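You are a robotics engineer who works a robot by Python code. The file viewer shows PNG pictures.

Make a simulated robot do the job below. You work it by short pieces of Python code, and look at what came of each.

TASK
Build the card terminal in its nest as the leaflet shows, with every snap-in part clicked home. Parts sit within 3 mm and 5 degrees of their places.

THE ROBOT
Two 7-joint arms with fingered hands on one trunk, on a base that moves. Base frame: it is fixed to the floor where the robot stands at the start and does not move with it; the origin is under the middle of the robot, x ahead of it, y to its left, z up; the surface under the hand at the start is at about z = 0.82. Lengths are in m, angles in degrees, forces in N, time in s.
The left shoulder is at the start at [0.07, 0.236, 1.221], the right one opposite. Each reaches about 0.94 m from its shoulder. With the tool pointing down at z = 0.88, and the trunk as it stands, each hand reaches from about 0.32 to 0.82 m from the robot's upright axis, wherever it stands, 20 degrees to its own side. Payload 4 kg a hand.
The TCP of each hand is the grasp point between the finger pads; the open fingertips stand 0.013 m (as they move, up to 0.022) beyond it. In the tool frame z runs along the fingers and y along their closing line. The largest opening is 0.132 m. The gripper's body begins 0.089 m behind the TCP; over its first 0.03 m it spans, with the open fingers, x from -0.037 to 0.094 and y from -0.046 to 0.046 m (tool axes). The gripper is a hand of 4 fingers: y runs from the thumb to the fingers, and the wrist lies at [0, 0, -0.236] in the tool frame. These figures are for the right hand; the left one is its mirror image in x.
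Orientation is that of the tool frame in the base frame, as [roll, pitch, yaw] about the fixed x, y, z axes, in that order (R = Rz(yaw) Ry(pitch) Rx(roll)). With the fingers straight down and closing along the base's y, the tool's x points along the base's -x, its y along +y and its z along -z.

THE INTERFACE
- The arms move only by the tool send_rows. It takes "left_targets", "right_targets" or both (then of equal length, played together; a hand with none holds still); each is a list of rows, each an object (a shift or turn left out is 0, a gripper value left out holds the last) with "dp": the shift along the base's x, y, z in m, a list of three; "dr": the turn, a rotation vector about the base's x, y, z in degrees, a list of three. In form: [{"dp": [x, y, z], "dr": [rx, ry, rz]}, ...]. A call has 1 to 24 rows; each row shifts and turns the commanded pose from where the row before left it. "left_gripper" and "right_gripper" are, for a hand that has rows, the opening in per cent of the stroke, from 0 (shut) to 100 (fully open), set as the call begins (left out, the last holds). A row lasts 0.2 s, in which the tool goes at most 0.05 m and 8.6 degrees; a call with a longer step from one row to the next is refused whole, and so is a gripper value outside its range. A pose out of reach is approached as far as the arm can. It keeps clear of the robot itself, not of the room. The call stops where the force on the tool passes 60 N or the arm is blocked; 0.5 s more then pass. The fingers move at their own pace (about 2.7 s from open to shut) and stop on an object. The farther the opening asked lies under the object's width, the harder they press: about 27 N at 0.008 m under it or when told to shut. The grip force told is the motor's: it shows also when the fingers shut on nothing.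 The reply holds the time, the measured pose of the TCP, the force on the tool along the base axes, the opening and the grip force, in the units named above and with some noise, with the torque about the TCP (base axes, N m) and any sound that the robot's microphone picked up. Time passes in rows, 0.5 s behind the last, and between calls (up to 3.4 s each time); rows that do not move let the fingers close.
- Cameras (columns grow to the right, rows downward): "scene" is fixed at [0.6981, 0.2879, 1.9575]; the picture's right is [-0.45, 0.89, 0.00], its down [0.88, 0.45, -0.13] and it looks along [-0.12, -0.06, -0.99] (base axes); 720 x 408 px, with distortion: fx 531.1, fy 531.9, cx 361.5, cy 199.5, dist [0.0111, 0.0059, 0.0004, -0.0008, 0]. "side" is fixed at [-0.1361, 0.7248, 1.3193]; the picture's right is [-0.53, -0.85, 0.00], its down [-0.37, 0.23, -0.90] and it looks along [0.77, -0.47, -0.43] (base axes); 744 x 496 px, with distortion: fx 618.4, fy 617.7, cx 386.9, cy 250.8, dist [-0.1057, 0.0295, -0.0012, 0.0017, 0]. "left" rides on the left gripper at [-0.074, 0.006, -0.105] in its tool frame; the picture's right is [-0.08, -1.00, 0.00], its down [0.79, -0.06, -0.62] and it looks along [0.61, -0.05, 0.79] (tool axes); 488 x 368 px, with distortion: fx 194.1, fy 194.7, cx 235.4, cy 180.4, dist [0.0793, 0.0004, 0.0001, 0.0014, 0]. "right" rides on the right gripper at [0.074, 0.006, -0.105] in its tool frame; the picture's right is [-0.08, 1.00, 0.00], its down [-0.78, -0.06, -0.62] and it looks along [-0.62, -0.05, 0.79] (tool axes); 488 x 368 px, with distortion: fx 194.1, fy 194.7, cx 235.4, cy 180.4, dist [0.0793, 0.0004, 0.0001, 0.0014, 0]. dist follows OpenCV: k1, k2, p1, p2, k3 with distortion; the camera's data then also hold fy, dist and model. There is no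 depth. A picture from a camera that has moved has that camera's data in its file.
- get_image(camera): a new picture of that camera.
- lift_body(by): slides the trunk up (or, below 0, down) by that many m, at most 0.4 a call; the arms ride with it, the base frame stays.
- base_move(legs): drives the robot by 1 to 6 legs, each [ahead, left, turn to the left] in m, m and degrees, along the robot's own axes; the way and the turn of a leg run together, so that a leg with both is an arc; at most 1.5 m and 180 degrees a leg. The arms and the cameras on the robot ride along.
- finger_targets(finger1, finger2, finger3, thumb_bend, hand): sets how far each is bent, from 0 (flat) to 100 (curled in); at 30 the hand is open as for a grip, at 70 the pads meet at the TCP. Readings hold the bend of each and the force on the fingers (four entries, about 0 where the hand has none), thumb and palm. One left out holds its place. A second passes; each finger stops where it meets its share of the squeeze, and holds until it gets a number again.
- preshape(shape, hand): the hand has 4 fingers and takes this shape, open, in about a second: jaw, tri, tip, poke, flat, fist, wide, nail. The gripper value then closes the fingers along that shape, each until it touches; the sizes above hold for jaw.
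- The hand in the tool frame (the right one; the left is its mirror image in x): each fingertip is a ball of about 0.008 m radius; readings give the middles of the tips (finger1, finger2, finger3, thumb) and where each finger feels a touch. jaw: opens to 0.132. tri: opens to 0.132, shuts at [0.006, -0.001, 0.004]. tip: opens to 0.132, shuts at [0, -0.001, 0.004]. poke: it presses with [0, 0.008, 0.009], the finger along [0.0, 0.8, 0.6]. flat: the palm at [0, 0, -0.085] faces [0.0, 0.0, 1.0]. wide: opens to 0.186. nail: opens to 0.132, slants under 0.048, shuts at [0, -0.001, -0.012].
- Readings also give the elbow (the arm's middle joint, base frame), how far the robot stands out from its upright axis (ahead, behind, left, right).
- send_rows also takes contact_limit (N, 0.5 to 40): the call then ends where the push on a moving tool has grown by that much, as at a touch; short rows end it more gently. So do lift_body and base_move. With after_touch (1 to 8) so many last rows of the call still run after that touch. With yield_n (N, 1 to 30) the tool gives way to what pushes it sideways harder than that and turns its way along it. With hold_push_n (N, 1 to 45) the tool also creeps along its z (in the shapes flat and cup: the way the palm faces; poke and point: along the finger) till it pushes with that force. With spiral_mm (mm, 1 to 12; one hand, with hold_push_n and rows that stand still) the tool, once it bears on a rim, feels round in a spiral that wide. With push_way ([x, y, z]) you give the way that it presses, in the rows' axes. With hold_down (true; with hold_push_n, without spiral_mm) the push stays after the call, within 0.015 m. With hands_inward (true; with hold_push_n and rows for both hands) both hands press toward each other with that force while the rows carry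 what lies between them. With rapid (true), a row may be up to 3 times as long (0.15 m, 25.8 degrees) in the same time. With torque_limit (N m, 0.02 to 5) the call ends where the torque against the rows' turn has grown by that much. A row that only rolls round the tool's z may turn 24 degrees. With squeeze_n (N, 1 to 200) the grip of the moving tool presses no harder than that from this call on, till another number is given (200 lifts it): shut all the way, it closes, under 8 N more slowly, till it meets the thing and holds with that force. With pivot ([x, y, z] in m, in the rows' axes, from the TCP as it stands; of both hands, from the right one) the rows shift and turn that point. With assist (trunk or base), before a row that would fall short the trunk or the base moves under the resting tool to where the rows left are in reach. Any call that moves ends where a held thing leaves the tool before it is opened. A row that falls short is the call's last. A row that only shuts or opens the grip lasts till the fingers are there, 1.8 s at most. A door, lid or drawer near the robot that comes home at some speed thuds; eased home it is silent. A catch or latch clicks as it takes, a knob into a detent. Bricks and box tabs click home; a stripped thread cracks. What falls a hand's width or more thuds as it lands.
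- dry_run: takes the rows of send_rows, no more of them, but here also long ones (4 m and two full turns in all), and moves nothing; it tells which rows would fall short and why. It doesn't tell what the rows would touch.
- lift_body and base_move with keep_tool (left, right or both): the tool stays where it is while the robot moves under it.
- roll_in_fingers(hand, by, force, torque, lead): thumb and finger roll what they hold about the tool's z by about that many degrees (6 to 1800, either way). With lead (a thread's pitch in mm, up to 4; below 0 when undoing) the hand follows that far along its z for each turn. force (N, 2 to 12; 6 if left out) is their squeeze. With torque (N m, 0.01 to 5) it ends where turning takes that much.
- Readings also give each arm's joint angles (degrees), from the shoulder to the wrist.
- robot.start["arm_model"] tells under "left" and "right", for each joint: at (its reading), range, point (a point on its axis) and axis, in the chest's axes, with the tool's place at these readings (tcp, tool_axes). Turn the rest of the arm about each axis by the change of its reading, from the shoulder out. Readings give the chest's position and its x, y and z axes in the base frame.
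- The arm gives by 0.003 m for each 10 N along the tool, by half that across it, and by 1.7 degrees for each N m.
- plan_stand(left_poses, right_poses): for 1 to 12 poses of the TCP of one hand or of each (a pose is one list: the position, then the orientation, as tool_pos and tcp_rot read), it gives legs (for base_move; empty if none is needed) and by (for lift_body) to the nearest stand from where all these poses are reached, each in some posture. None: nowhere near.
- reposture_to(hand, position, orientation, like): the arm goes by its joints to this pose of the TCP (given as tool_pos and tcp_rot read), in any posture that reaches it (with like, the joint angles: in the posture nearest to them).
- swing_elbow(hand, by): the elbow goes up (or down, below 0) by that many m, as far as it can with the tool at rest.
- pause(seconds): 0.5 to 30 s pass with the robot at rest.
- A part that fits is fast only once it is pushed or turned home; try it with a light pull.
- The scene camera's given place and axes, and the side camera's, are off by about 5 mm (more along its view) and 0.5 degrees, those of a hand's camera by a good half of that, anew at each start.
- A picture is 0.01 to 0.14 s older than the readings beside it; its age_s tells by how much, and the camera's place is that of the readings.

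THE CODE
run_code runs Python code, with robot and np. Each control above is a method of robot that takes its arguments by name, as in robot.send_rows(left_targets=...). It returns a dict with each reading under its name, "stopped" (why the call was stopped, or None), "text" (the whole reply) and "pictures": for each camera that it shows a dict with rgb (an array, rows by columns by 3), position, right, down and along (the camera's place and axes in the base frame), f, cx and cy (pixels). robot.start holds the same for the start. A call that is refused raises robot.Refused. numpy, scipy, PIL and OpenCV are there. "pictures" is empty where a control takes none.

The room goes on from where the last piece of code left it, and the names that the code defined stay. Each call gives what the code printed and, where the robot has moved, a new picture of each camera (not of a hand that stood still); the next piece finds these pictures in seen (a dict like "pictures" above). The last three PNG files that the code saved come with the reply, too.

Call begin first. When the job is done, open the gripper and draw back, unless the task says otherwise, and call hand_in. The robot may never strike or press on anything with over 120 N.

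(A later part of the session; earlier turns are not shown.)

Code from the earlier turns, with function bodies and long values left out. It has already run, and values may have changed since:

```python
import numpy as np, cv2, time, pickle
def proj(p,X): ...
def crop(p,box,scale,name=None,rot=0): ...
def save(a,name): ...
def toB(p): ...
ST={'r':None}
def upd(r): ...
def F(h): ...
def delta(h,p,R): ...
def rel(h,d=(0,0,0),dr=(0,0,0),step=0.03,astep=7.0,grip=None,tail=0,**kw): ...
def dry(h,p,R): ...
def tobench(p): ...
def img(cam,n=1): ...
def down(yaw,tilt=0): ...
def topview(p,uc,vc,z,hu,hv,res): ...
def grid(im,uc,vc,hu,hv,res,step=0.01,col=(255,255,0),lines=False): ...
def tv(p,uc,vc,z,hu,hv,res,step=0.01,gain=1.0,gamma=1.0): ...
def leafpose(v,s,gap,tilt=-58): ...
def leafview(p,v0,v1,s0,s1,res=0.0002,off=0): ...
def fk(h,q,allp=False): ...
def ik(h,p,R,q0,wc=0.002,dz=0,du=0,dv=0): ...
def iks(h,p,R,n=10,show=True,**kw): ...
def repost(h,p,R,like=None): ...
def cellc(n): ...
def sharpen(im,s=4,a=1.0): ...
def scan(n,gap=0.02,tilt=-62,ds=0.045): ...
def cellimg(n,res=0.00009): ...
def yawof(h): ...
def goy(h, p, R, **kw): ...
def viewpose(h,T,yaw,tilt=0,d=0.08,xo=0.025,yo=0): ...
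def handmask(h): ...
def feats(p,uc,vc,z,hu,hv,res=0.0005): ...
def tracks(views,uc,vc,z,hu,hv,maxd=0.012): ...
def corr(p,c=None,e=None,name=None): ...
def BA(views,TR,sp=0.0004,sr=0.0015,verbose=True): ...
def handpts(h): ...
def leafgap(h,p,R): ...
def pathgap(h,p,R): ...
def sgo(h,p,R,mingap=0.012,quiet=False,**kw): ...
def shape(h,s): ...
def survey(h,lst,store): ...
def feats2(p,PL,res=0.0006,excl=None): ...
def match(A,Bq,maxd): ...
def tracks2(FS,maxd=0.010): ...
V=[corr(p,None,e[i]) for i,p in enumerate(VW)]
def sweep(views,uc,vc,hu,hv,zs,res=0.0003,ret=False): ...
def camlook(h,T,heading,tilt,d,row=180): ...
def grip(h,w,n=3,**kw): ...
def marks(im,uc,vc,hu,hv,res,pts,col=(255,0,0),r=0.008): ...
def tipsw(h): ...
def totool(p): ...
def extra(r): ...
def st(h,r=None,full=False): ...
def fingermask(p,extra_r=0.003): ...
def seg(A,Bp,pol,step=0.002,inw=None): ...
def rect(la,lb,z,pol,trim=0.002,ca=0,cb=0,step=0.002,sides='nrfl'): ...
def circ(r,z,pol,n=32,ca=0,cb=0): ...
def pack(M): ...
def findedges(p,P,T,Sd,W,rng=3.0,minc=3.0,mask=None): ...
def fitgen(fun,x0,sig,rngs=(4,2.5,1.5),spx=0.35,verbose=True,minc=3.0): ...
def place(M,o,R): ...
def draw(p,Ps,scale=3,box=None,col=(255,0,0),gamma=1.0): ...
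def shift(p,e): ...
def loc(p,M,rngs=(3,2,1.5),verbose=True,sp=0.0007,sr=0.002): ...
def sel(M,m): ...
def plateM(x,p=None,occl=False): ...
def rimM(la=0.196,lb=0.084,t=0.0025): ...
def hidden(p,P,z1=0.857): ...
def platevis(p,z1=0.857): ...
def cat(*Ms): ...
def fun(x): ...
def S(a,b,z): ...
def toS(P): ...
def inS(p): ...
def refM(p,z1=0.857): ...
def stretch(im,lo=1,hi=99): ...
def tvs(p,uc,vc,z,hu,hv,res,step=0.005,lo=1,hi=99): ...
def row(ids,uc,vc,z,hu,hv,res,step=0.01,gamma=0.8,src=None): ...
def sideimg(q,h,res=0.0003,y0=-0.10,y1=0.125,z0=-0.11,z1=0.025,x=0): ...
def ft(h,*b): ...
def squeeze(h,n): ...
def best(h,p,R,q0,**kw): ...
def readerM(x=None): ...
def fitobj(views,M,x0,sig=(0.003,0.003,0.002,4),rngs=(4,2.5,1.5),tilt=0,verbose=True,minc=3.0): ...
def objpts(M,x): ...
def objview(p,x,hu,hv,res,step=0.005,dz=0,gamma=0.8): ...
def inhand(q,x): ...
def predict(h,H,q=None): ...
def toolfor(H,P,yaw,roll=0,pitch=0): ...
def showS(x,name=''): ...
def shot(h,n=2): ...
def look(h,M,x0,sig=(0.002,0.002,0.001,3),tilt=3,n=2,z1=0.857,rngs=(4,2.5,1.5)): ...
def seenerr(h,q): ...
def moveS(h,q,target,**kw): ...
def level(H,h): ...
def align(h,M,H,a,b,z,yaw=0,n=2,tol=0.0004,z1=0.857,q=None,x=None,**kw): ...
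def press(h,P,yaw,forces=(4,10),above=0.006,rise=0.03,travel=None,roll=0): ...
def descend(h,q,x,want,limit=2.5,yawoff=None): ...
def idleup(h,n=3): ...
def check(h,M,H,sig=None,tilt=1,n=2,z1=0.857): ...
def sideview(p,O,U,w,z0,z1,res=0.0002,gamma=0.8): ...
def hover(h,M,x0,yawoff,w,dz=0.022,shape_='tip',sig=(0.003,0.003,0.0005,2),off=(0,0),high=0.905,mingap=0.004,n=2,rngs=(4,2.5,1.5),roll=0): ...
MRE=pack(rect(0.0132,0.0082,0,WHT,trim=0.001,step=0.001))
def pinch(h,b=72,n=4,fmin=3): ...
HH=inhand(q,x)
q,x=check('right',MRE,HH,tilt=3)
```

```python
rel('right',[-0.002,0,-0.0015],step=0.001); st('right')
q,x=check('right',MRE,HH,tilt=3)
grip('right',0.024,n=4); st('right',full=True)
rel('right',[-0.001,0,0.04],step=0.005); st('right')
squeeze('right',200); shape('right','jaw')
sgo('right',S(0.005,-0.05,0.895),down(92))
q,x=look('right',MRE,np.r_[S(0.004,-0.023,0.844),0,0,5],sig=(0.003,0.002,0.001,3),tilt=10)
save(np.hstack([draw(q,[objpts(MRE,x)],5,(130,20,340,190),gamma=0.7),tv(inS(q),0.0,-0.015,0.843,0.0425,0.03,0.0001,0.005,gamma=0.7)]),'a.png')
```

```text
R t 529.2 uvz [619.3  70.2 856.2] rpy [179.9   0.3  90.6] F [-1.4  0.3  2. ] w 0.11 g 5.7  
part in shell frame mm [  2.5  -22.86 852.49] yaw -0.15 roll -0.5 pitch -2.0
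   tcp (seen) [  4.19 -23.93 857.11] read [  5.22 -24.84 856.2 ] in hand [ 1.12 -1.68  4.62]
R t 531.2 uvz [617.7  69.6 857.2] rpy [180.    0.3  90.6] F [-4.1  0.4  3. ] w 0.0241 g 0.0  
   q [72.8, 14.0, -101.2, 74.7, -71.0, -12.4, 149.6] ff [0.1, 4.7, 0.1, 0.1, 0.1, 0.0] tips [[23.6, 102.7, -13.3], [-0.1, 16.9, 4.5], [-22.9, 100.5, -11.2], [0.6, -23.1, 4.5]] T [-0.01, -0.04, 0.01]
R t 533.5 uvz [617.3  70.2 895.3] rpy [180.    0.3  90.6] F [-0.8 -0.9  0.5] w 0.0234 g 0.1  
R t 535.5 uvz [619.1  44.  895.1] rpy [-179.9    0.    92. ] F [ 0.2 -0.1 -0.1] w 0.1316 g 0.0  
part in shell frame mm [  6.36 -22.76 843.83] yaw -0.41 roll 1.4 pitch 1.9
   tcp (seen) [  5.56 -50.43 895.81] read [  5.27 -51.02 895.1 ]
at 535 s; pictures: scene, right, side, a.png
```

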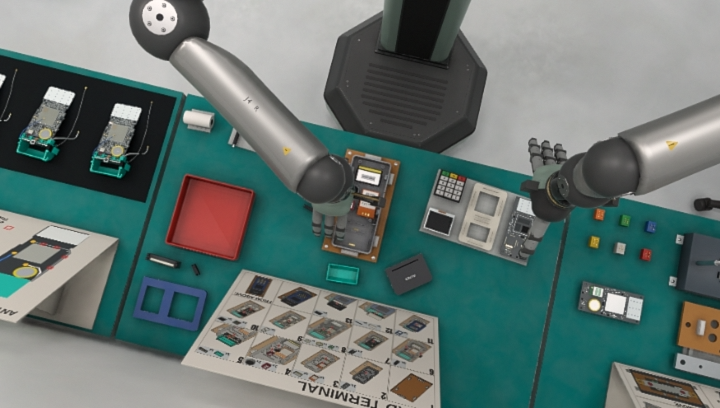

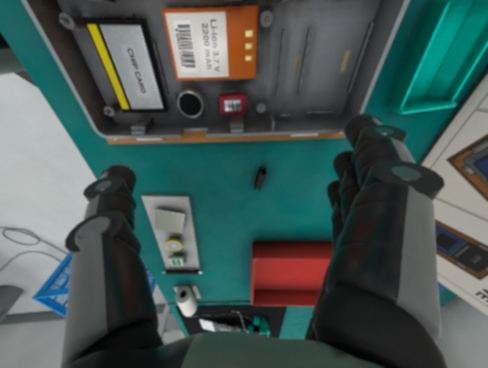

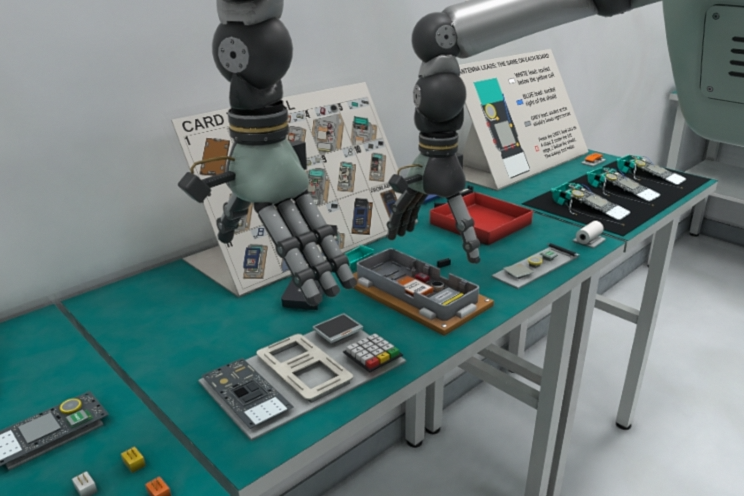

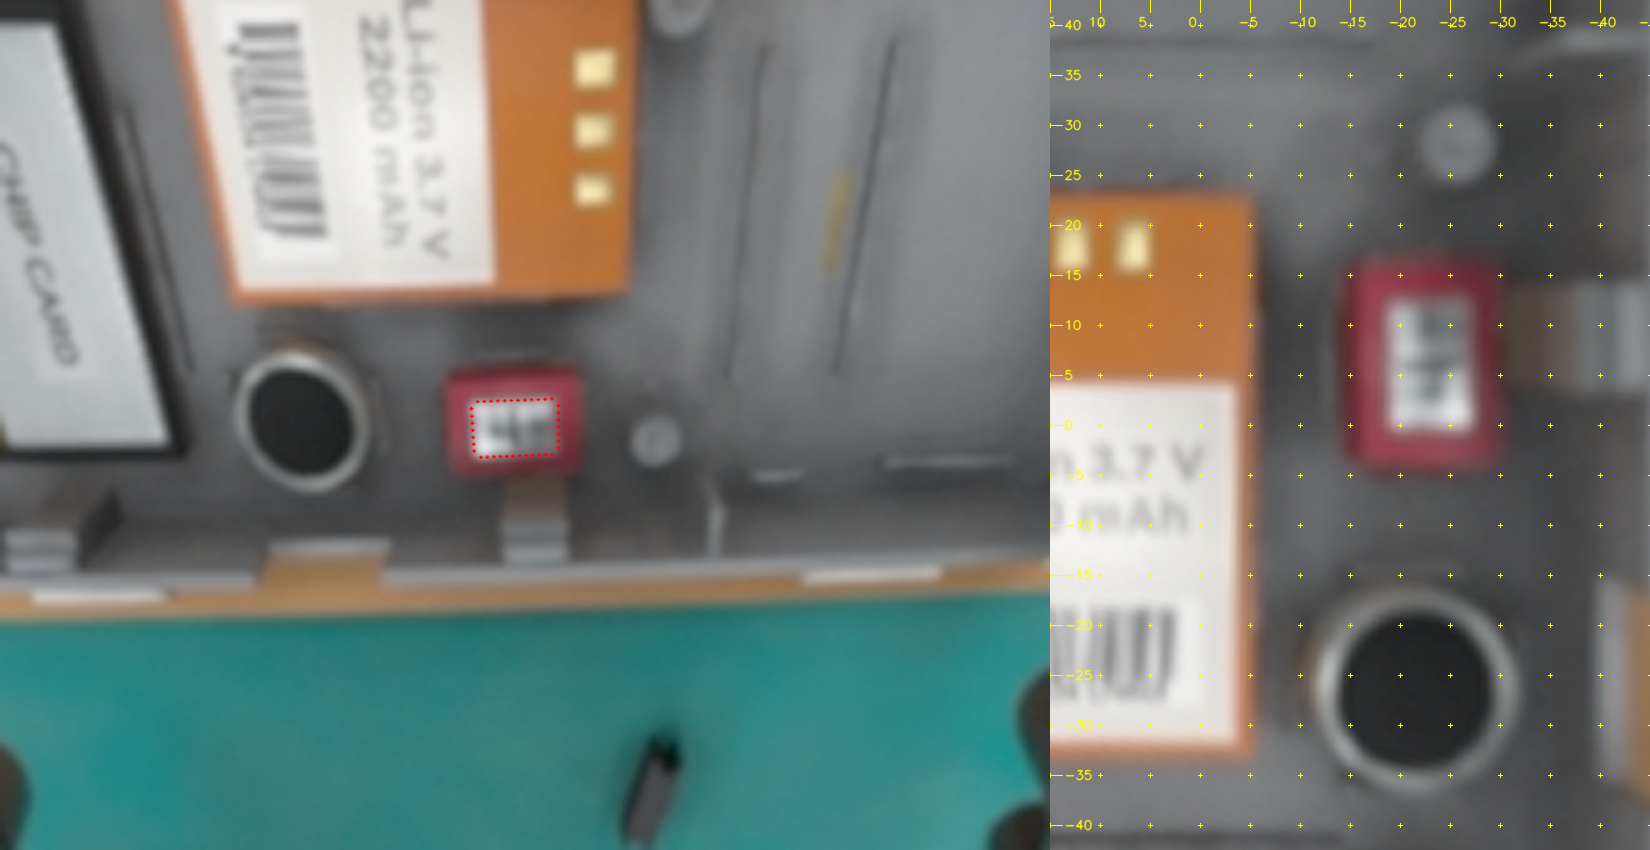

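```python
import inspect, glob, os
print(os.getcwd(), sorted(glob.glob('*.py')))
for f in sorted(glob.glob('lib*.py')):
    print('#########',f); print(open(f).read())
```

```text
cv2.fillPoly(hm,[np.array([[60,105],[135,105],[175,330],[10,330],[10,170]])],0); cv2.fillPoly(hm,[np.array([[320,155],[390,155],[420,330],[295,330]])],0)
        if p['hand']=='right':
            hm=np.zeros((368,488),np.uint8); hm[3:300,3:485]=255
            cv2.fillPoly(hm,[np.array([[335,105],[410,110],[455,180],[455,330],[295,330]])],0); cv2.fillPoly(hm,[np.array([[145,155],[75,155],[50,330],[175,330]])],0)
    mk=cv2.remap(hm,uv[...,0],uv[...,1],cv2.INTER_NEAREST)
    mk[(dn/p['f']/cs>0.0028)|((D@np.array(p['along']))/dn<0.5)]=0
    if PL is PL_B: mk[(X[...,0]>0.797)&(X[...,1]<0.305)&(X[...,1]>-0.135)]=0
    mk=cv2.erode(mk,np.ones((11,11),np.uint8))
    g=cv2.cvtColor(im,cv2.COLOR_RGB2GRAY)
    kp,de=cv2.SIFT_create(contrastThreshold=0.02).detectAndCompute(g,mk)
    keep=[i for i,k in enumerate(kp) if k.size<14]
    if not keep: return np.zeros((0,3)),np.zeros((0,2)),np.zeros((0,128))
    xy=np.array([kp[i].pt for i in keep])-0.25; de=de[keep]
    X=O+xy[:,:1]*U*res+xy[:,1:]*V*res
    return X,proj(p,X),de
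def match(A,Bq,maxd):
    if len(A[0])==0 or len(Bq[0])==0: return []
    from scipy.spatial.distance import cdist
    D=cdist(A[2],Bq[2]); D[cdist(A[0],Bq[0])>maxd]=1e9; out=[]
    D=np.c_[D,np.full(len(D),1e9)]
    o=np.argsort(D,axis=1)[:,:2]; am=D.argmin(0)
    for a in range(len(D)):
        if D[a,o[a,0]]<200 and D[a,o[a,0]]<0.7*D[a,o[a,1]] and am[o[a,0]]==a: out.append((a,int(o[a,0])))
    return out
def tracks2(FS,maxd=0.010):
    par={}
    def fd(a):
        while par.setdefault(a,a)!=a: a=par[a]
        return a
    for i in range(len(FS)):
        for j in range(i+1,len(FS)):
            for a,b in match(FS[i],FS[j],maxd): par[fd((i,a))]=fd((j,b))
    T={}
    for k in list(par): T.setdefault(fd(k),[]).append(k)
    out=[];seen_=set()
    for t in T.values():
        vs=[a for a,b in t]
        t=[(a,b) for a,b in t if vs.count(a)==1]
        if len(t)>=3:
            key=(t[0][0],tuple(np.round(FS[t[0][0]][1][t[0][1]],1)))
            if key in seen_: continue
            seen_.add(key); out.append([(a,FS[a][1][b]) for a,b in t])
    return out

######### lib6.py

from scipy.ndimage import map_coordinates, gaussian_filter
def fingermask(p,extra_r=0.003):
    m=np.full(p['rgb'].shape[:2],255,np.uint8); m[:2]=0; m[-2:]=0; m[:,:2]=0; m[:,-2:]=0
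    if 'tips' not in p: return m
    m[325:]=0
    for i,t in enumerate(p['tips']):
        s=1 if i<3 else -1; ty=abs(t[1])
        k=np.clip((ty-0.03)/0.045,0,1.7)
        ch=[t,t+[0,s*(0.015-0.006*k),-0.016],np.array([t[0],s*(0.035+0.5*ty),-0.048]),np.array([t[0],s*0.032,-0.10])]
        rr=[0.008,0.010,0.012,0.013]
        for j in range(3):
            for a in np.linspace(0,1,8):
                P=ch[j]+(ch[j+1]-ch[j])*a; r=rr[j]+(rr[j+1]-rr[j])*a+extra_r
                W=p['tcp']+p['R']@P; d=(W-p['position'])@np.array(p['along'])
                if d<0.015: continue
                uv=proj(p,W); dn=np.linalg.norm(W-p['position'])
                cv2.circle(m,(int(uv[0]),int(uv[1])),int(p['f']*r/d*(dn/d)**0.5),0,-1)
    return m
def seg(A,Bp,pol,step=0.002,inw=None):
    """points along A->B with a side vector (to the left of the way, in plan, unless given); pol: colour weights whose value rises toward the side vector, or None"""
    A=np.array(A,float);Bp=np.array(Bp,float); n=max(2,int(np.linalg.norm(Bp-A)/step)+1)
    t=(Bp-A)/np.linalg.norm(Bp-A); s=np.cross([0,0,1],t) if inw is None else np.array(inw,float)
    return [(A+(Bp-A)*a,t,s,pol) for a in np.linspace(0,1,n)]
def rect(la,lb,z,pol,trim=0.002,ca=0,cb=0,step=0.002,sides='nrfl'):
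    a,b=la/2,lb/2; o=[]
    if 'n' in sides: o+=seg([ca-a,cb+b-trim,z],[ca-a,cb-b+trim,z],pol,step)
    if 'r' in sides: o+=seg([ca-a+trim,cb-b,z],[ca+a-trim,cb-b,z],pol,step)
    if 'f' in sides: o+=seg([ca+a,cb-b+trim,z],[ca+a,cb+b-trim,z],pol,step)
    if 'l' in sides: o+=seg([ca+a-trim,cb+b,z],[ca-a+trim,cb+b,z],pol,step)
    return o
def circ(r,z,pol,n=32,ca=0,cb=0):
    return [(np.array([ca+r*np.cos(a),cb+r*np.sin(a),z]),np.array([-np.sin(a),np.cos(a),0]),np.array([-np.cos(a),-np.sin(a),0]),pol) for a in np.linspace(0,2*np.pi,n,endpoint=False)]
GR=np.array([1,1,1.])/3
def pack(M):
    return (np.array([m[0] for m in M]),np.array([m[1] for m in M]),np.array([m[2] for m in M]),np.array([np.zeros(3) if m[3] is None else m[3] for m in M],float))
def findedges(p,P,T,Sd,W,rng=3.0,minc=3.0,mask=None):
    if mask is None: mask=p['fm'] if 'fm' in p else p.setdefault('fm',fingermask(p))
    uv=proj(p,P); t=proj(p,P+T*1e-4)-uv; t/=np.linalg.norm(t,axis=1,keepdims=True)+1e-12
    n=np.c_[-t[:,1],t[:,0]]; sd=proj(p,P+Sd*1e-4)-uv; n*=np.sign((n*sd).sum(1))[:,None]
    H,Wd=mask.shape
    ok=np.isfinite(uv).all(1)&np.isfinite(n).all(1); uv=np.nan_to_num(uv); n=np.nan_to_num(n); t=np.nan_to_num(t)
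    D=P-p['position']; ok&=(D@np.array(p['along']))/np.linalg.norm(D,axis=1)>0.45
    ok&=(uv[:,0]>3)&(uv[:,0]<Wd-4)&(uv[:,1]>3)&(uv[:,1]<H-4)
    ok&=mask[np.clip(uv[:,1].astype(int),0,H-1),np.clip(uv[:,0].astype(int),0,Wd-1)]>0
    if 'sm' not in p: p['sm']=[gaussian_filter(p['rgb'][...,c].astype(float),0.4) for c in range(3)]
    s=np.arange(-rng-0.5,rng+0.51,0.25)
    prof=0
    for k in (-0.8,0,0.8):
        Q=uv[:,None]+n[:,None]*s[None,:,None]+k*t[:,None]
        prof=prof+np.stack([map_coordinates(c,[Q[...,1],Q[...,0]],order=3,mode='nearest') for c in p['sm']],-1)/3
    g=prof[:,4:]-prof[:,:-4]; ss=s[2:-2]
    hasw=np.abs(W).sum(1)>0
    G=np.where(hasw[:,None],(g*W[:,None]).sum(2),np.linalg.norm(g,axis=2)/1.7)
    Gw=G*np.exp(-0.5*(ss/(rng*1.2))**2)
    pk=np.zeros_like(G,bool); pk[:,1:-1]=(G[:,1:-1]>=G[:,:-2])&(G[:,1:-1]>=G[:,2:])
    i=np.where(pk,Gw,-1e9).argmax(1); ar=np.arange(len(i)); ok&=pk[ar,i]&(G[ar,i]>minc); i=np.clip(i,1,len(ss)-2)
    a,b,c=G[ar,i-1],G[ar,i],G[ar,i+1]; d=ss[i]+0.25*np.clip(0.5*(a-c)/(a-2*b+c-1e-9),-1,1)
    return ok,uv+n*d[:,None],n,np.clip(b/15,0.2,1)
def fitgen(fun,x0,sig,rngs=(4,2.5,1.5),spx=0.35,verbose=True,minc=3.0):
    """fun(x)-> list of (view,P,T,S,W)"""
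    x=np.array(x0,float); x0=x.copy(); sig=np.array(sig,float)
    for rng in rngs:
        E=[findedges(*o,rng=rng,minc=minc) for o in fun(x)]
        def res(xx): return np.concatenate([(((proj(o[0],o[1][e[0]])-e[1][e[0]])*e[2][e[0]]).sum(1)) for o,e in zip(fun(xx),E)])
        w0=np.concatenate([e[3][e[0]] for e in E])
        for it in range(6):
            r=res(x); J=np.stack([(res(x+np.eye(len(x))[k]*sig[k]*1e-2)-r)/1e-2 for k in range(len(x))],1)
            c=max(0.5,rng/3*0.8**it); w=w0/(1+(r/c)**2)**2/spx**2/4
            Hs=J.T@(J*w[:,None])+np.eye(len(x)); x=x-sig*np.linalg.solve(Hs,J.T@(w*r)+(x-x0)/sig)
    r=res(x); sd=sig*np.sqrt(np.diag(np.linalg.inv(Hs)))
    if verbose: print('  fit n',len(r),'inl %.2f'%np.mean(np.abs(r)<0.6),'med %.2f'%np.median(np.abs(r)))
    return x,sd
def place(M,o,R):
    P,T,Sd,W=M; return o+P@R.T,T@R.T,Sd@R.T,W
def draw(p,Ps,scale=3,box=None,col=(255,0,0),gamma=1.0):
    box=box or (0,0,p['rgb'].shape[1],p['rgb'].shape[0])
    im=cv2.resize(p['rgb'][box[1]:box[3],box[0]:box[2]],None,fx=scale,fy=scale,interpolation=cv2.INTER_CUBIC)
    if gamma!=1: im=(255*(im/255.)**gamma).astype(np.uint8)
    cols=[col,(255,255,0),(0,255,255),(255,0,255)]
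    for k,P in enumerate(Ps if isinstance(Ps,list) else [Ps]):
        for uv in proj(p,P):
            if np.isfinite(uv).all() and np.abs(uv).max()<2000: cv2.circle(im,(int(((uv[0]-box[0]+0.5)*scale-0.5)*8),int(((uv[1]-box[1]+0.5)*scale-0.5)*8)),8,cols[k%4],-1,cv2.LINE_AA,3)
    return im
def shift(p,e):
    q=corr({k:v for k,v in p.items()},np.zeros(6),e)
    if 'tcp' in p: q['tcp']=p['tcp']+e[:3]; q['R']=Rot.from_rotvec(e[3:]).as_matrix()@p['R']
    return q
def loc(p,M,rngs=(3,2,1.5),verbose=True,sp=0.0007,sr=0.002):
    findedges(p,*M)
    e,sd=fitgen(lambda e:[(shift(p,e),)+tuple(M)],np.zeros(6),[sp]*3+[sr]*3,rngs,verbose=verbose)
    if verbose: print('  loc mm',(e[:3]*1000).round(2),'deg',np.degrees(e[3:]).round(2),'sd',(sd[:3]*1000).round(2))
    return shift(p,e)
at 535 s; pictures: none, as the robot has not moved
```

```python
shape('right','poke'); upd(robot.pause(0.6)); st('right',full=True)
press('right',S(0.006,-0.023,0.843),92)
q=shot('right',2); q=loc(q,refM(q))
save(tv(inS(q),0.0,0,0.843,0.06,0.05,0.00015),'a.png')
```

```text
Traceback (most recent call last):
  File "code87", line 1, in <module>
    shape('right','poke'); upd(robot.pause(0.6)); st('right',full=True)
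                               ~~~~~~~~~~~^^^^^
TypeError: Robot.__getattr__.<locals>.call() takes 0 positional arguments but 1 was given
at 537 s; pictures: scene, right, side
```

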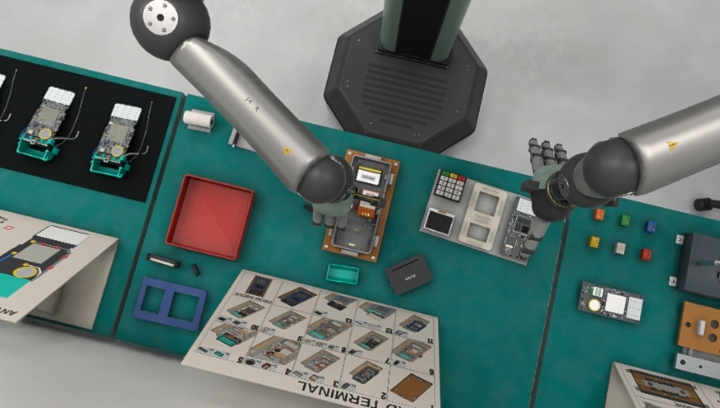

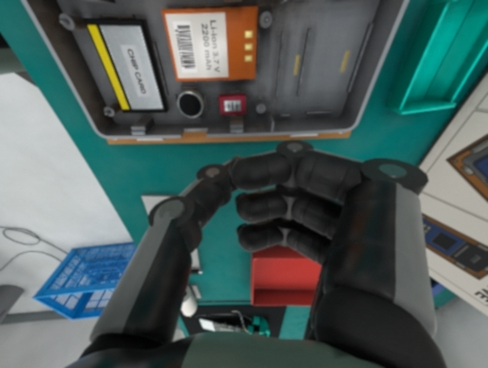

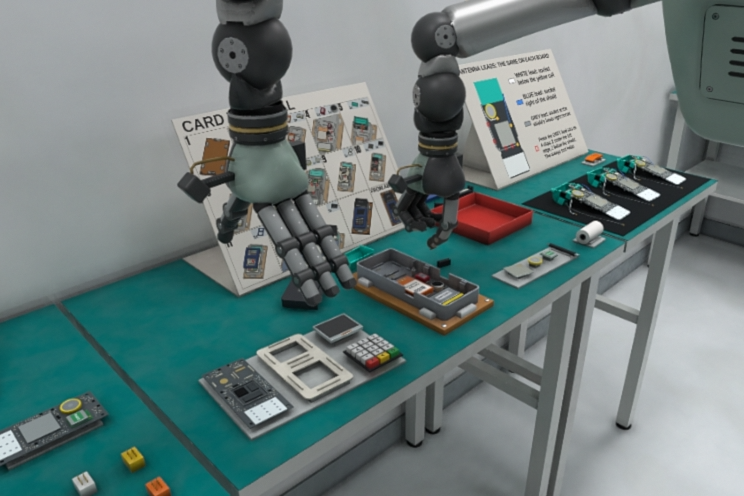

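```python
upd(robot.pause(seconds=0.6)); st('right',full=True)
press('right',S(0.006,-0.023,0.843),92)
q=shot('right',2); q=loc(q,refM(q))
save(tv(inS(q),0.0,0,0.843,0.06,0.05,0.00015),'a.png')
```

```text
R t 537.7 uvz [619.4  44.1 895.3] rpy [-179.8    0.    92. ] F [-0.4  1.1  0.7] w 0.0002 g 0.1  
   q [75.8, 19.5, -98.3, 81.5, -74.9, -11.3, 149.2] ff [0.0, 0.1, 0.0, 0.0, 0.0, 0.1] tips [[23.5, 10.5, -33.0], [-0.4, 10.1, -32.9], [-23.6, 11.5, -32.9], [0.0, 0.1, 4.4]] T [-0.01, 0.0, -0.03]
R t 541.3 uvz [621.2  72.2 858.3] rpy [179.8   0.   92. ] F [-0.2 -0.1  1.1] w 0.0002 g 0.1 STOP: stopped in row 9 (right hand): the force on the tool changed by as much as was asked; the comma ['heard: snap']
   thumb low point z 843.4 heard ['heard: snap']
  fit n 316 inl 0.91 med 0.26
  loc mm [-0.45  0.43 -0.13] deg [0.1  0.04 0.01] sd [0.18 0.06 0.09]
at 542 s; pictures: scene, right, side, a.png
```

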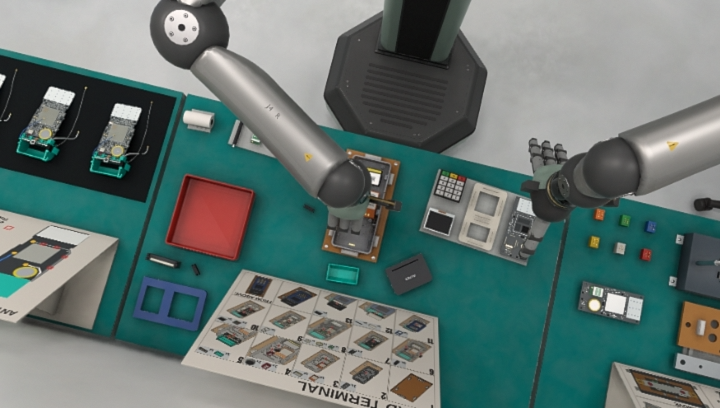

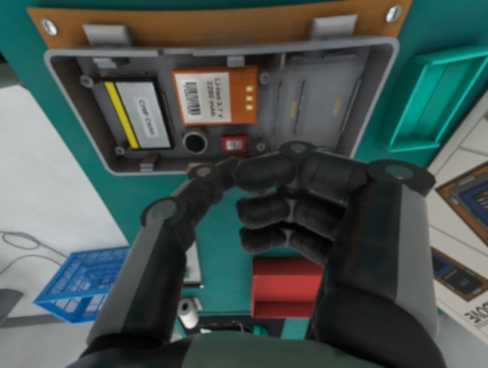

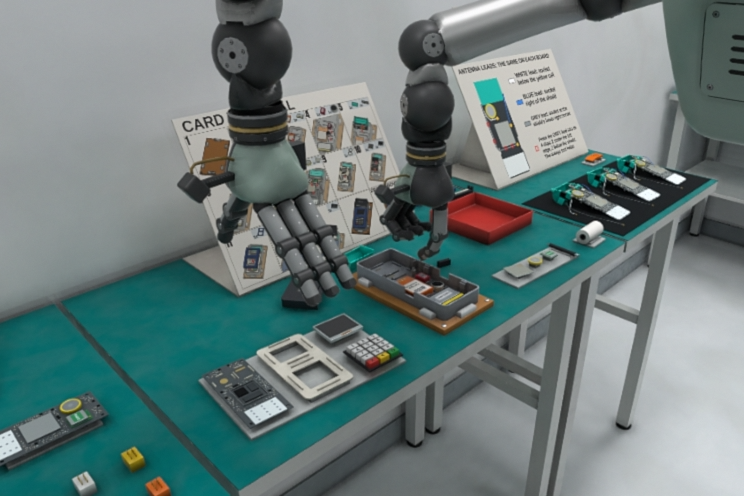

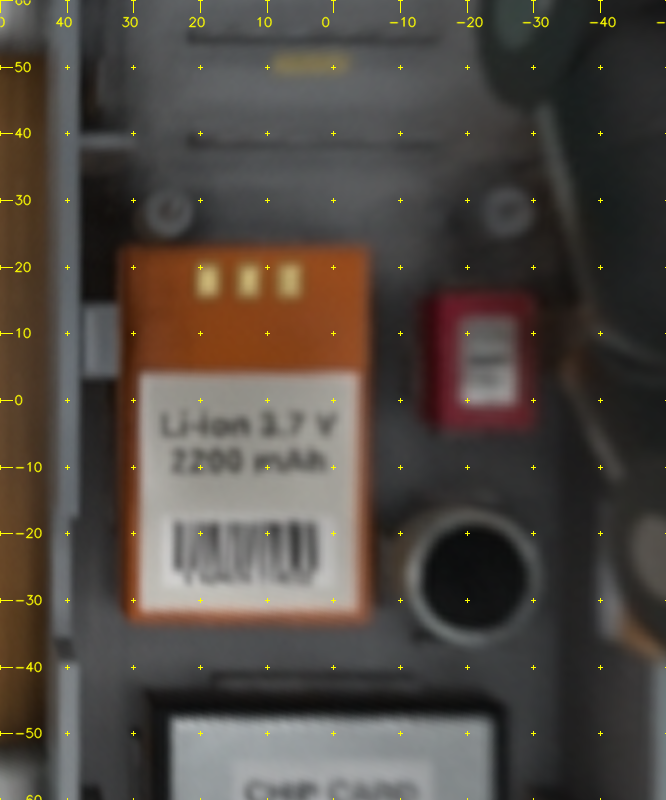

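```python
save(cellimg(5),'a.png'); save(cellimg(6),'b.png')
save(row([15,16,17,23,24,25,26][:4],0.765,0.092,0.835,0.035,0.045,0.0003),'c.png')
for i in [15,16,17,23,24,25,26]: print(i,V[i]['hand'],V[i]['position'].round(3),np.round(V[i]['along'],2))
```

```text
15 left [0.659 0.205 1.002] [ 0.62  0.05 -0.78]
16 left [0.661 0.075 1.002] [ 0.62  0.05 -0.79]
17 left [0.51  0.077 0.992] [ 0.62  0.05 -0.79]
23 left [0.605 0.113 1.021] [ 0.05 -0.62 -0.78]
24 left [0.726 0.119 1.002] [ 0.05 -0.62 -0.79]
25 left [0.759 0.083 1.001] [-0.6  -0.15 -0.79]
26 left [0.62  0.086 1.013] [-0.61 -0.05 -0.79]
at 542 s; pictures: a.png, b.png, c.png
```

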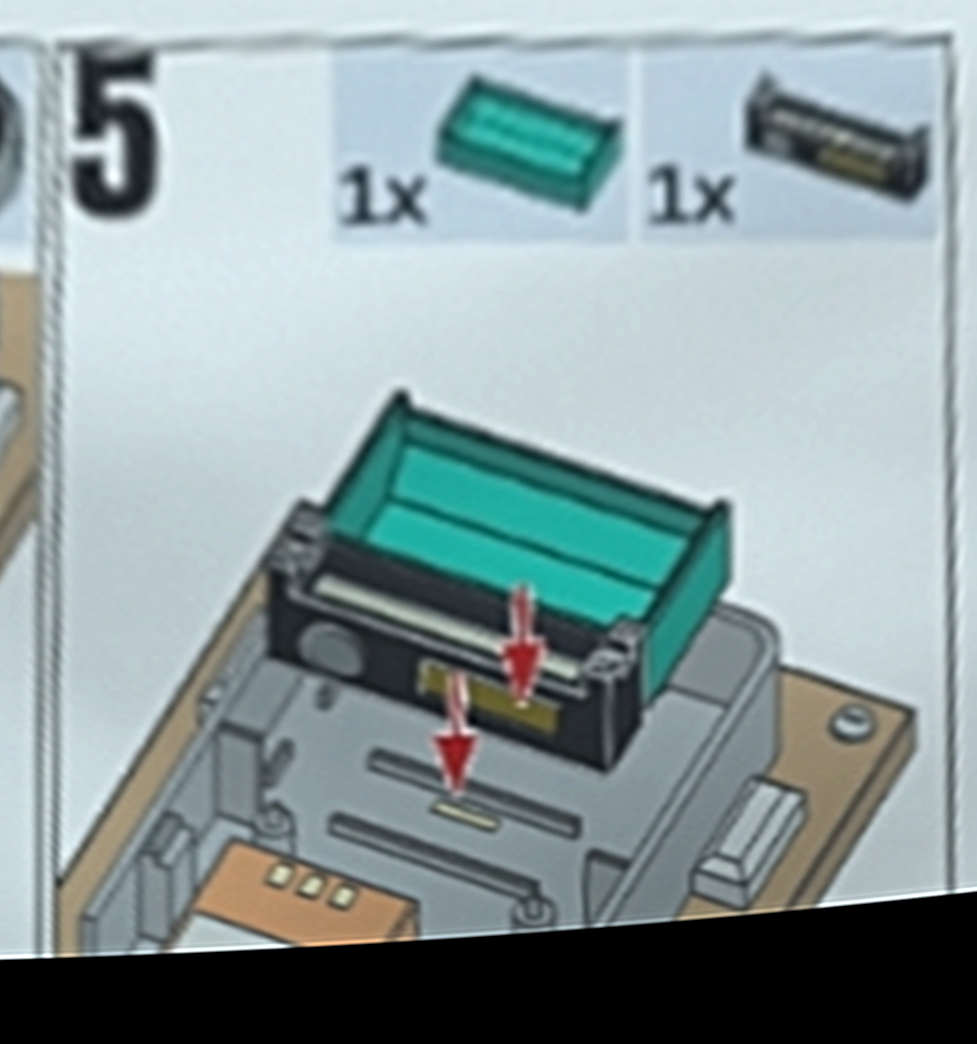

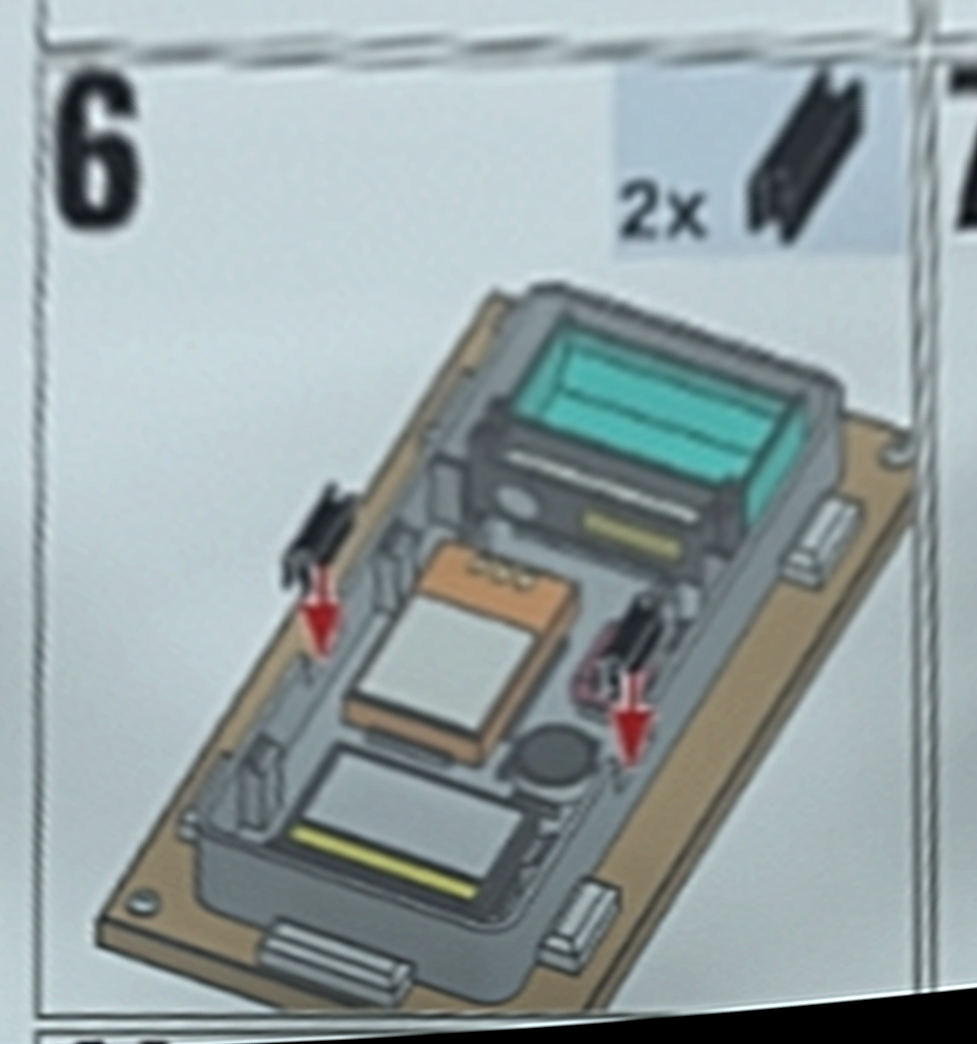

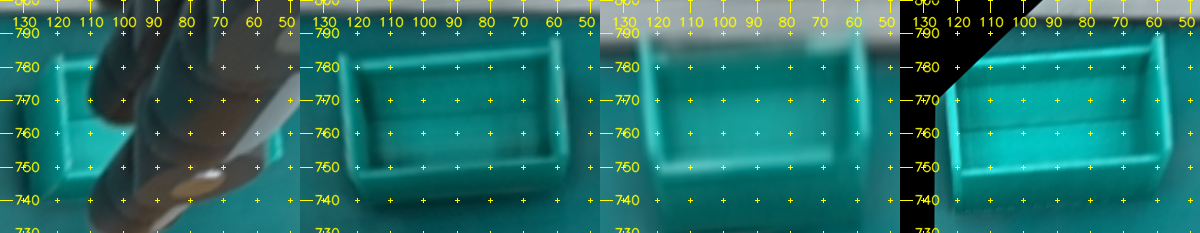

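```python
rel('right',[0,0,0.05]); shape('right','jaw'); 
sgo('right',[0.60,-0.22,1.0],down(150),astep=8); 
st('left',full=True)
CV=[]
T=np.array([0.765,0.090,0.830])
for hd,tilt,d,rw in [(0,0,0.17,120),(-60,0,0.165,110),(-90,10,0.17,110)]:
    p,R=camlook('left',T,hd,tilt,d,rw)
    print(hd,p.round(3),dry('left',p,R)[:100],pathgap('left',p,R))
```

```text
R t 547.4 uvz [ 602.  -221.7  998.8] rpy [179.9   0.  149.7] F [-0.9 -0.8 -0.3] w 0.1321 g 0.1  
L t 547.4 uvz [ 559.2  397.5 1002.5] rpy [-179.8    0.1  -89.8] F [-0.6 -0.6  0.5] w 0.1845 g 0.1  
   q [107.1, 48.3, -125.3, 114.5, -65.1, 0.9, -26.8] ff [0.1, 0.0, 0.1, 0.0, 0.0, 0.0] tips [[-22.9, 104.1, -13.3], [0.5, 103.7, -13.6], [23.6, 104.3, -13.5], [0.4, -93.6, -7.7]] T [0.01, 0.01, 0.02]
0 [0.777 0.091 0.883] left hand would fall short: row 10, 11 (row 10: joint 3 at its end (1 is at the shoulder); short by  0.029886103534300795
-60 [0.776 0.073 0.881] left hand would fall short: row 8, 9 (row 8: joint 3 at its end (1 is at the shoulder); short by 0.0 -0.013
-90 [0.766 0.081 0.888] left hand would fall short: row 8 (row 8: joint 3 at its end (1 is at the shoulder); short by 0.011  -0.011759876706040118
at 547 s; pictures: scene, right, side
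```

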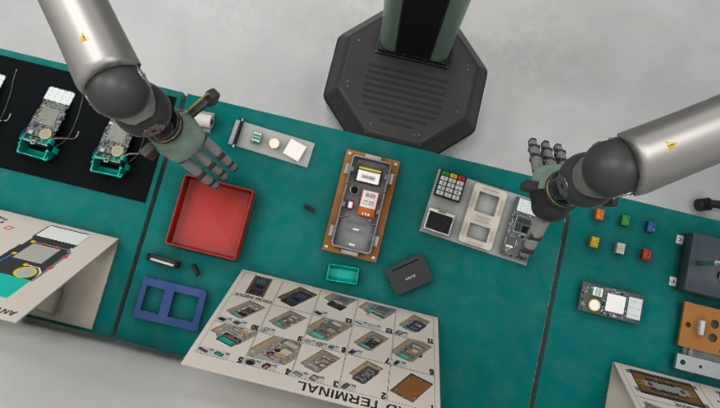

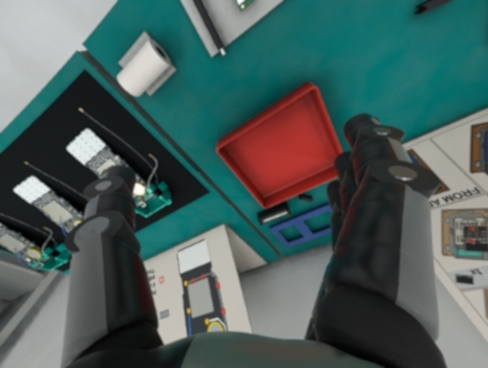

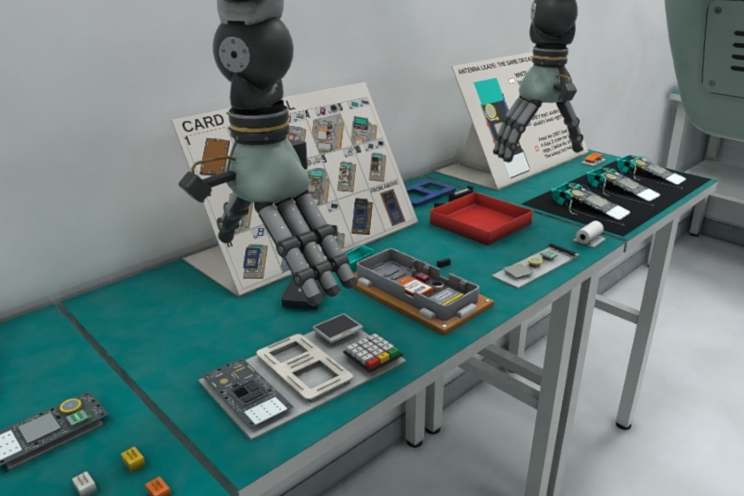

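```python
print(ST['r']['text'][-900:])
for dz in (0,-0.08,-0.16):
    print('dz',dz)
    for h,p,yaw in [('left',[0.765,0.09,0.835],5),('left',[0.75,0.09,0.835],-85),('left',[0.69,0.095,0.85],0),('left',[0.675,0.095,0.85],-90),('right',[0.828,-0.283,0.835],90),('right',[0.828,-0.283,0.835],180),('right',[0.828,-0.283,0.835],270),('right',[0.828,-0.283,0.835],350),('right',[0.663,0.095,0.86],90),('right',[0.663,0.095,0.86],180),('right',[0.663,0.095,0.86],270),('right',[0.663,0.095,0.86],360)]:
        q,e,m=ik(h,p,down(yaw),np.array(ST['r'][h+'_joint angles']),dz=dz)
        print('  ',h,p,yaw,np.round(q),'err %.4f marg %.0f'%(e,m))
```

```text
ft_elbow: [0.2546, 0.6813, 1.4349]
right_tool_pos: [0.6369, -0.0773, 0.9988]
right_tcp_rot: [179.9, 0.0, 163.0]
right_wrist_force: [-0.7, -1.0, -0.3]
right_wrist_torque: [0.01, 0.02, -0.01]
right_grip_width: 0.1321
right_gripper_force: 0.1
right_shape: jaw
right_bend: [30.0, 30.0, 30.0, 30.0]
right_finger forces: [0.0, 0.1, 0.1, 0.0, 0.0, 0.0]
right_fingertips: [[0.0231, 0.0741, 0.005], [0.0004, 0.0738, 0.0053], [-0.0229, 0.074, 0.0051], [-0.0002, -0.0753, 0.0043]]
right_joint angles: [99.9, 55.4, -116.2, 100.0, -71.1, 2.4, 73.7]
right_elbow: [0.4523, -0.2819, 1.4042]
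right joints allow a turn about the tool's z of: [100.0, -250.0]
trunk travel left (down, up): [-0.857, 0.083]
robot x, y, heading: [0.061, 0.1465, 13.0]
stands out: [0.581, 0.288, 0.559, 0.586]
chest position: [0.0629, 0.1477, 1.3794]
chest axes: [[0.9738, 0.2272, -0.0036], [-0.2272, 0.9739, 0.0002], [0.0035, 0.0006, 1.0]]
dz 0
   left [0.765, 0.09, 0.835] 5 [  72.  -21. -147.   17.  -44.   35.   70.] err 0.0292 marg 0
   left [0.75, 0.09, 0.835] -85 [  72.  -21. -147.   17.  -46.   36.  -20.] err 0.0216 marg 0
   left [0.69, 0.095, 0.85] 0 [  75.  -15. -120.   30.  -63.   14.   53.] err 0.0001 marg 8
   left [0.675, 0.095, 0.85] -90 [  73.  -10. -109.   37.  -67.    2.  -39.] err 0.0001 marg 13
   right [0.828, -0.283, 0.835] 90 [  71.   14. -147.   12.  -33.   43.  128.] err 0.0403 marg 0
   right [0.828, -0.283, 0.835] 180 [  71.   14. -147.   12.  -33.   43.   38.] err 0.0404 marg 0
   right [0.828, -0.283, 0.835] 270 [  71.   14. -147.   12.  -33.   43.  -52.] err 0.0403 marg 0
   right [0.828, -0.283, 0.835] 350 [ 59.  13.   7.  10.  -0. -64.  85.] err 0.0318 marg 8
   right [0.663, 0.095, 0.86] 90 [  73.    5. -101.   56.  -70.   -7.  142.] err 0.0000 marg 14
   right [0.663, 0.095, 0.86] 180 [  78.    4. -111.   59.  -65.    0.   57.] err 0.0000 marg 19
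   right [0.663, 0.095, 0.86] 270 [  78.    4. -111.   59.  -65.    0.  -33.] err 0.0000 marg 19
   right [0.663, 0.095, 0.86] 360 [ 26. -10. -26.  69.  27. -97.  90.] err 0.0000 marg 13
dz -0.08
   left [0.765, 0.09, 0.835] 5 [  81.  -22. -147.   21.  -51.   43.   69.] err 0.0132 marg 0
   left [0.75, 0.09, 0.835] -85 [  81.  -22. -147.   21.  -52.   43.  -21.] err 0.0058 marg 0
   left [0.69, 0.095, 0.85] 0 [  86.   -8. -117.   49.  -67.   14.   61.] err 0.0000 marg 15
   left [0.675, 0.095, 0.85] -90 [  87.   -6. -116.   56.  -66.   11.  -25.] err 0.0000 marg 17
   right [0.828, -0.283, 0.835] 90 [  79.   15. -147.   15.  -44.   47.  121.] err 0.0255 marg 0
   right [0.828, -0.283, 0.835] 180 [  79.   15. -147.   15.  -44.   47.   31.] err 0.0256 marg 0
   right [0.828, -0.283, 0.835] 270 [  79.   15. -147.   15.  -44.   47.  -59.] err 0.0255 marg 0
   right [0.828, -0.283, 0.835] 350 [ 66.  13.   6.  10.  -0. -74.  85.] err 0.0114 marg 8
   right [0.663, 0.095, 0.86] 90 [  87.    7. -110.   70.  -70.    4.  154.] err 0.0000 marg 14
   right [0.663, 0.095, 0.86] 180 [  91.    6. -117.   71.  -65.    9.   68.] err 0.0000 marg 19
   right [0.663, 0.095, 0.86] 270 [  91.    5. -117.   71.  -64.    9.  -22.] err 0.0000 marg 20
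   right [0.663, 0.095, 0.86] 360 [  30.   -6.  -31.   79.   29. -110.   92.] err 0.0000 marg 5
dz -0.16
   left [0.765, 0.09, 0.835] 5 [  91.  -22. -147.   25.  -56.   50.   69.] err 0.0035 marg 0
   left [0.75, 0.09, 0.835] -85 [  94.  -20. -143.   34.  -55.   45.  -18.] err 0.0002 marg 3
   left [0.69, 0.095, 0.85] 0 [  98.   -6. -120.   60.  -66.   22.   69.] err 0.0000 marg 17
   left [0.675, 0.095, 0.85] -90 [  99.   -4. -120.   66.  -65.   20.  -18.] err 0.0000 marg 19
   right [0.828, -0.283, 0.835] 90 [  88.   15. -147.   19.  -54.   50.  114.] err 0.0183 marg 0
   right [0.828, -0.283, 0.835] 180 [  88.   15. -147.   19.  -54.   50.   24.] err 0.0183 marg 0
   right [0.828, -0.283, 0.835] 270 [  88.   15. -147.   19.  -54.   50.  -66.] err 0.0183 marg 0
   right [0.828, -0.283, 0.835] 350 [ 66.  13.   6.  22.   1. -89.  84.] err 0.0000 marg 20
   right [0.663, 0.095, 0.86] 90 [  99.    8. -114.   77.  -70.   13.  160.] err 0.0000 marg 12
   right [0.663, 0.095, 0.86] 180 [ 102.    6. -120.   79.  -64.   17.   73.] err 0.0000 marg 20
   right [0.663, 0.095, 0.86] 270 [ 103.    6. -120.   79.  -64.   17.  -17.] err 0.0000 marg 20
   right [0.663, 0.095, 0.86] 360 [  29.  -11.  -20.   89.    0. -115.  112.] err 0.0205 marg 0
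at 547 s; pictures: none, as the robot has not moved
```

```python
r=upd(robot.lift_body(by=-0.05)); print(r['stopped'],extra(r))
r=upd(robot.base_move(legs=[[0.07,-0.02,0]])); print(r['stopped'],extra(r), r['robot x, y, heading'])
print(toB([*r['robot x, y, heading'][:2],0])); st('left'); st('right')
for h,p,yaw in [('left',[0.765,0.09,0.835],5),('left',[0.75,0.09,0.835],-85),('right',[0.828,-0.283,0.835],90),('right',[0.828,-0.283,0.835],270),('right',[0.663,0.095,0.86],90),('right',[0.663,0.095,0.86],270)]:
    q,e,m=ik(h,p,down(yaw),np.array(ST['r'][h+'_joint angles']))
    print('  ',h,p,yaw,np.round(q),'err %.4f marg %.0f'%(e,m))
```

```text
None []
None [] [0.1305, 0.1448, 13.0]
[0.1603 0.1109 0.    ]
L t 550.3 uvz [627.4 375.4 952.9] rpy [-179.9    0.1  -89.8] F [0.1 0.4 0.7] w 0.1845 g 0.1  
R t 550.3 uvz [ 671.1 -241.1  948.2] rpy [179.9  -0.1 149.7] F [-0.2 -0.1  0.4] w 0.1321 g 0.0  
   left [0.765, 0.09, 0.835] 5 [  79.   -8. -114.   41.  -67.    9.   58.] err 0.0001 marg 15
   left [0.75, 0.09, 0.835] -85 [  80.   -5. -113.   48.  -67.    6.  -28.] err 0.0000 marg 17
   right [0.828, -0.283, 0.835] 90 [  79.   20. -127.   26.  -60.   30.  108.] err 0.0001 marg 20
   right [0.828, -0.283, 0.835] 270 [  80.   20. -128.   27.  -59.   30.  -71.] err 0.0001 marg 19
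   right [0.663, 0.095, 0.86] 90 [  82.    9. -108.   82.  -70.   -5.  164.] err 0.0000 marg 8
   right [0.663, 0.095, 0.86] 270 [  87.    7. -116.   84.  -64.    0.  -12.] err 0.0000 marg 20
at 550 s; pictures: scene, right, left, side
```

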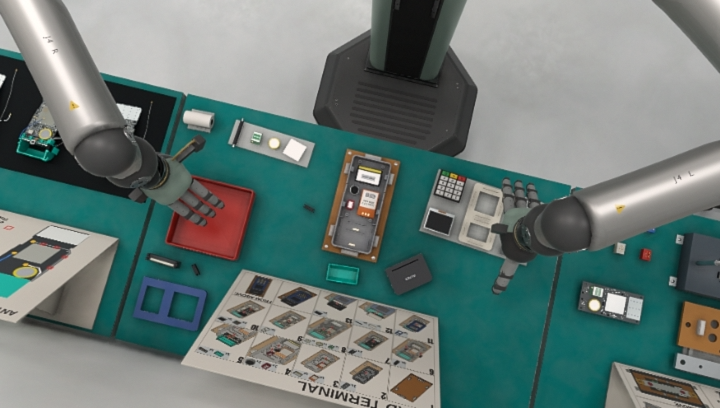

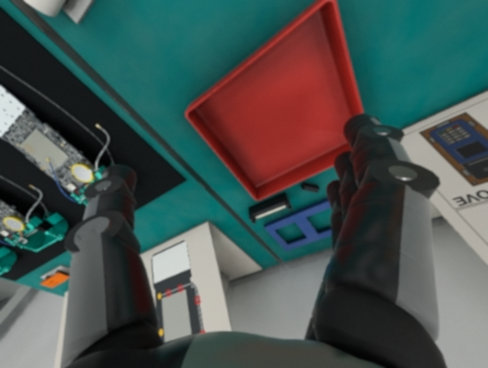

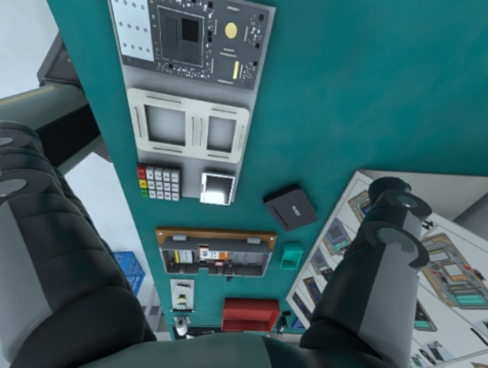

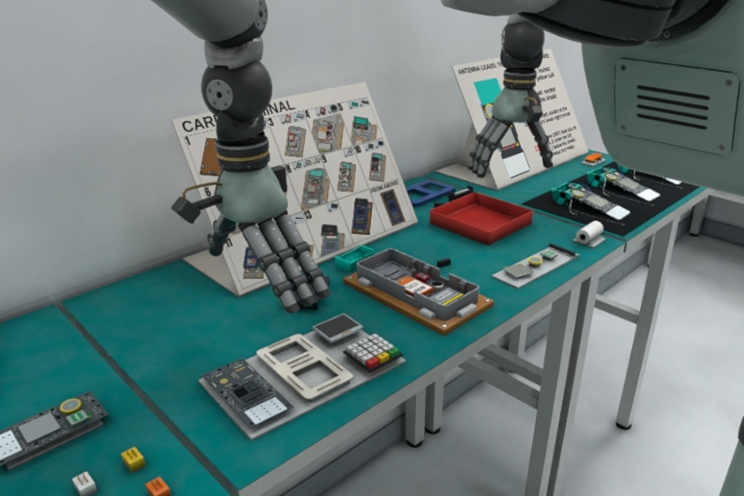

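```python
shape('left','jaw')
CV=[]
sgo('left',[0.68,0.20,0.95],down(-20),astep=8)
sgo('left',[0.76,0.09,0.90],down(0),astep=8); CV.append(shot('left',3))
sgo('left',[0.775,0.09,0.862],down(3),step=0.015); CV.append(shot('left',3))
sgo('left',[0.72,0.09,0.885],down(3),step=0.015); CV.append(shot('left',3))
def cr(p,P,hw=70,hh=50,s=5):
    c=proj(p,np.array(P)).astype(int); b=(max(0,c[0]-hw),max(0,c[1]-hh),max(0,c[0]-hw)+2*hw,max(0,c[1]-hh)+2*hh); print(b); return crop(p,b,s)
save(np.vstack([cr(p,[0.765,0.09,0.83],70,35,7) for p in CV]),'a.png')
```

```text
L t 554.2 uvz [679.8 201.3 951.5] rpy [-179.9    0.3  -19.9] F [ 0.3 -0.3 -0.3] w 0.1315 g 0.1  
L t 555.8 uvz [761.4  89.9 898.8] rpy [180.    0.   -0.1] F [ 0.3  0.5 -0.7] w 0.1315 g 0.0  
Traceback (most recent call last):
  File "code93", line 5, in <module>
    sgo('left',[0.775,0.09,0.862],down(3),step=0.015); CV.append(shot('left',3))
    ~~~^^^^^^^^^^^^^^^^^^^^^^^^^^^^^^^^^^^^^^^^^^^^^^
RuntimeError: leaflet gap 0.009
at 556 s; pictures: scene, left, side
```

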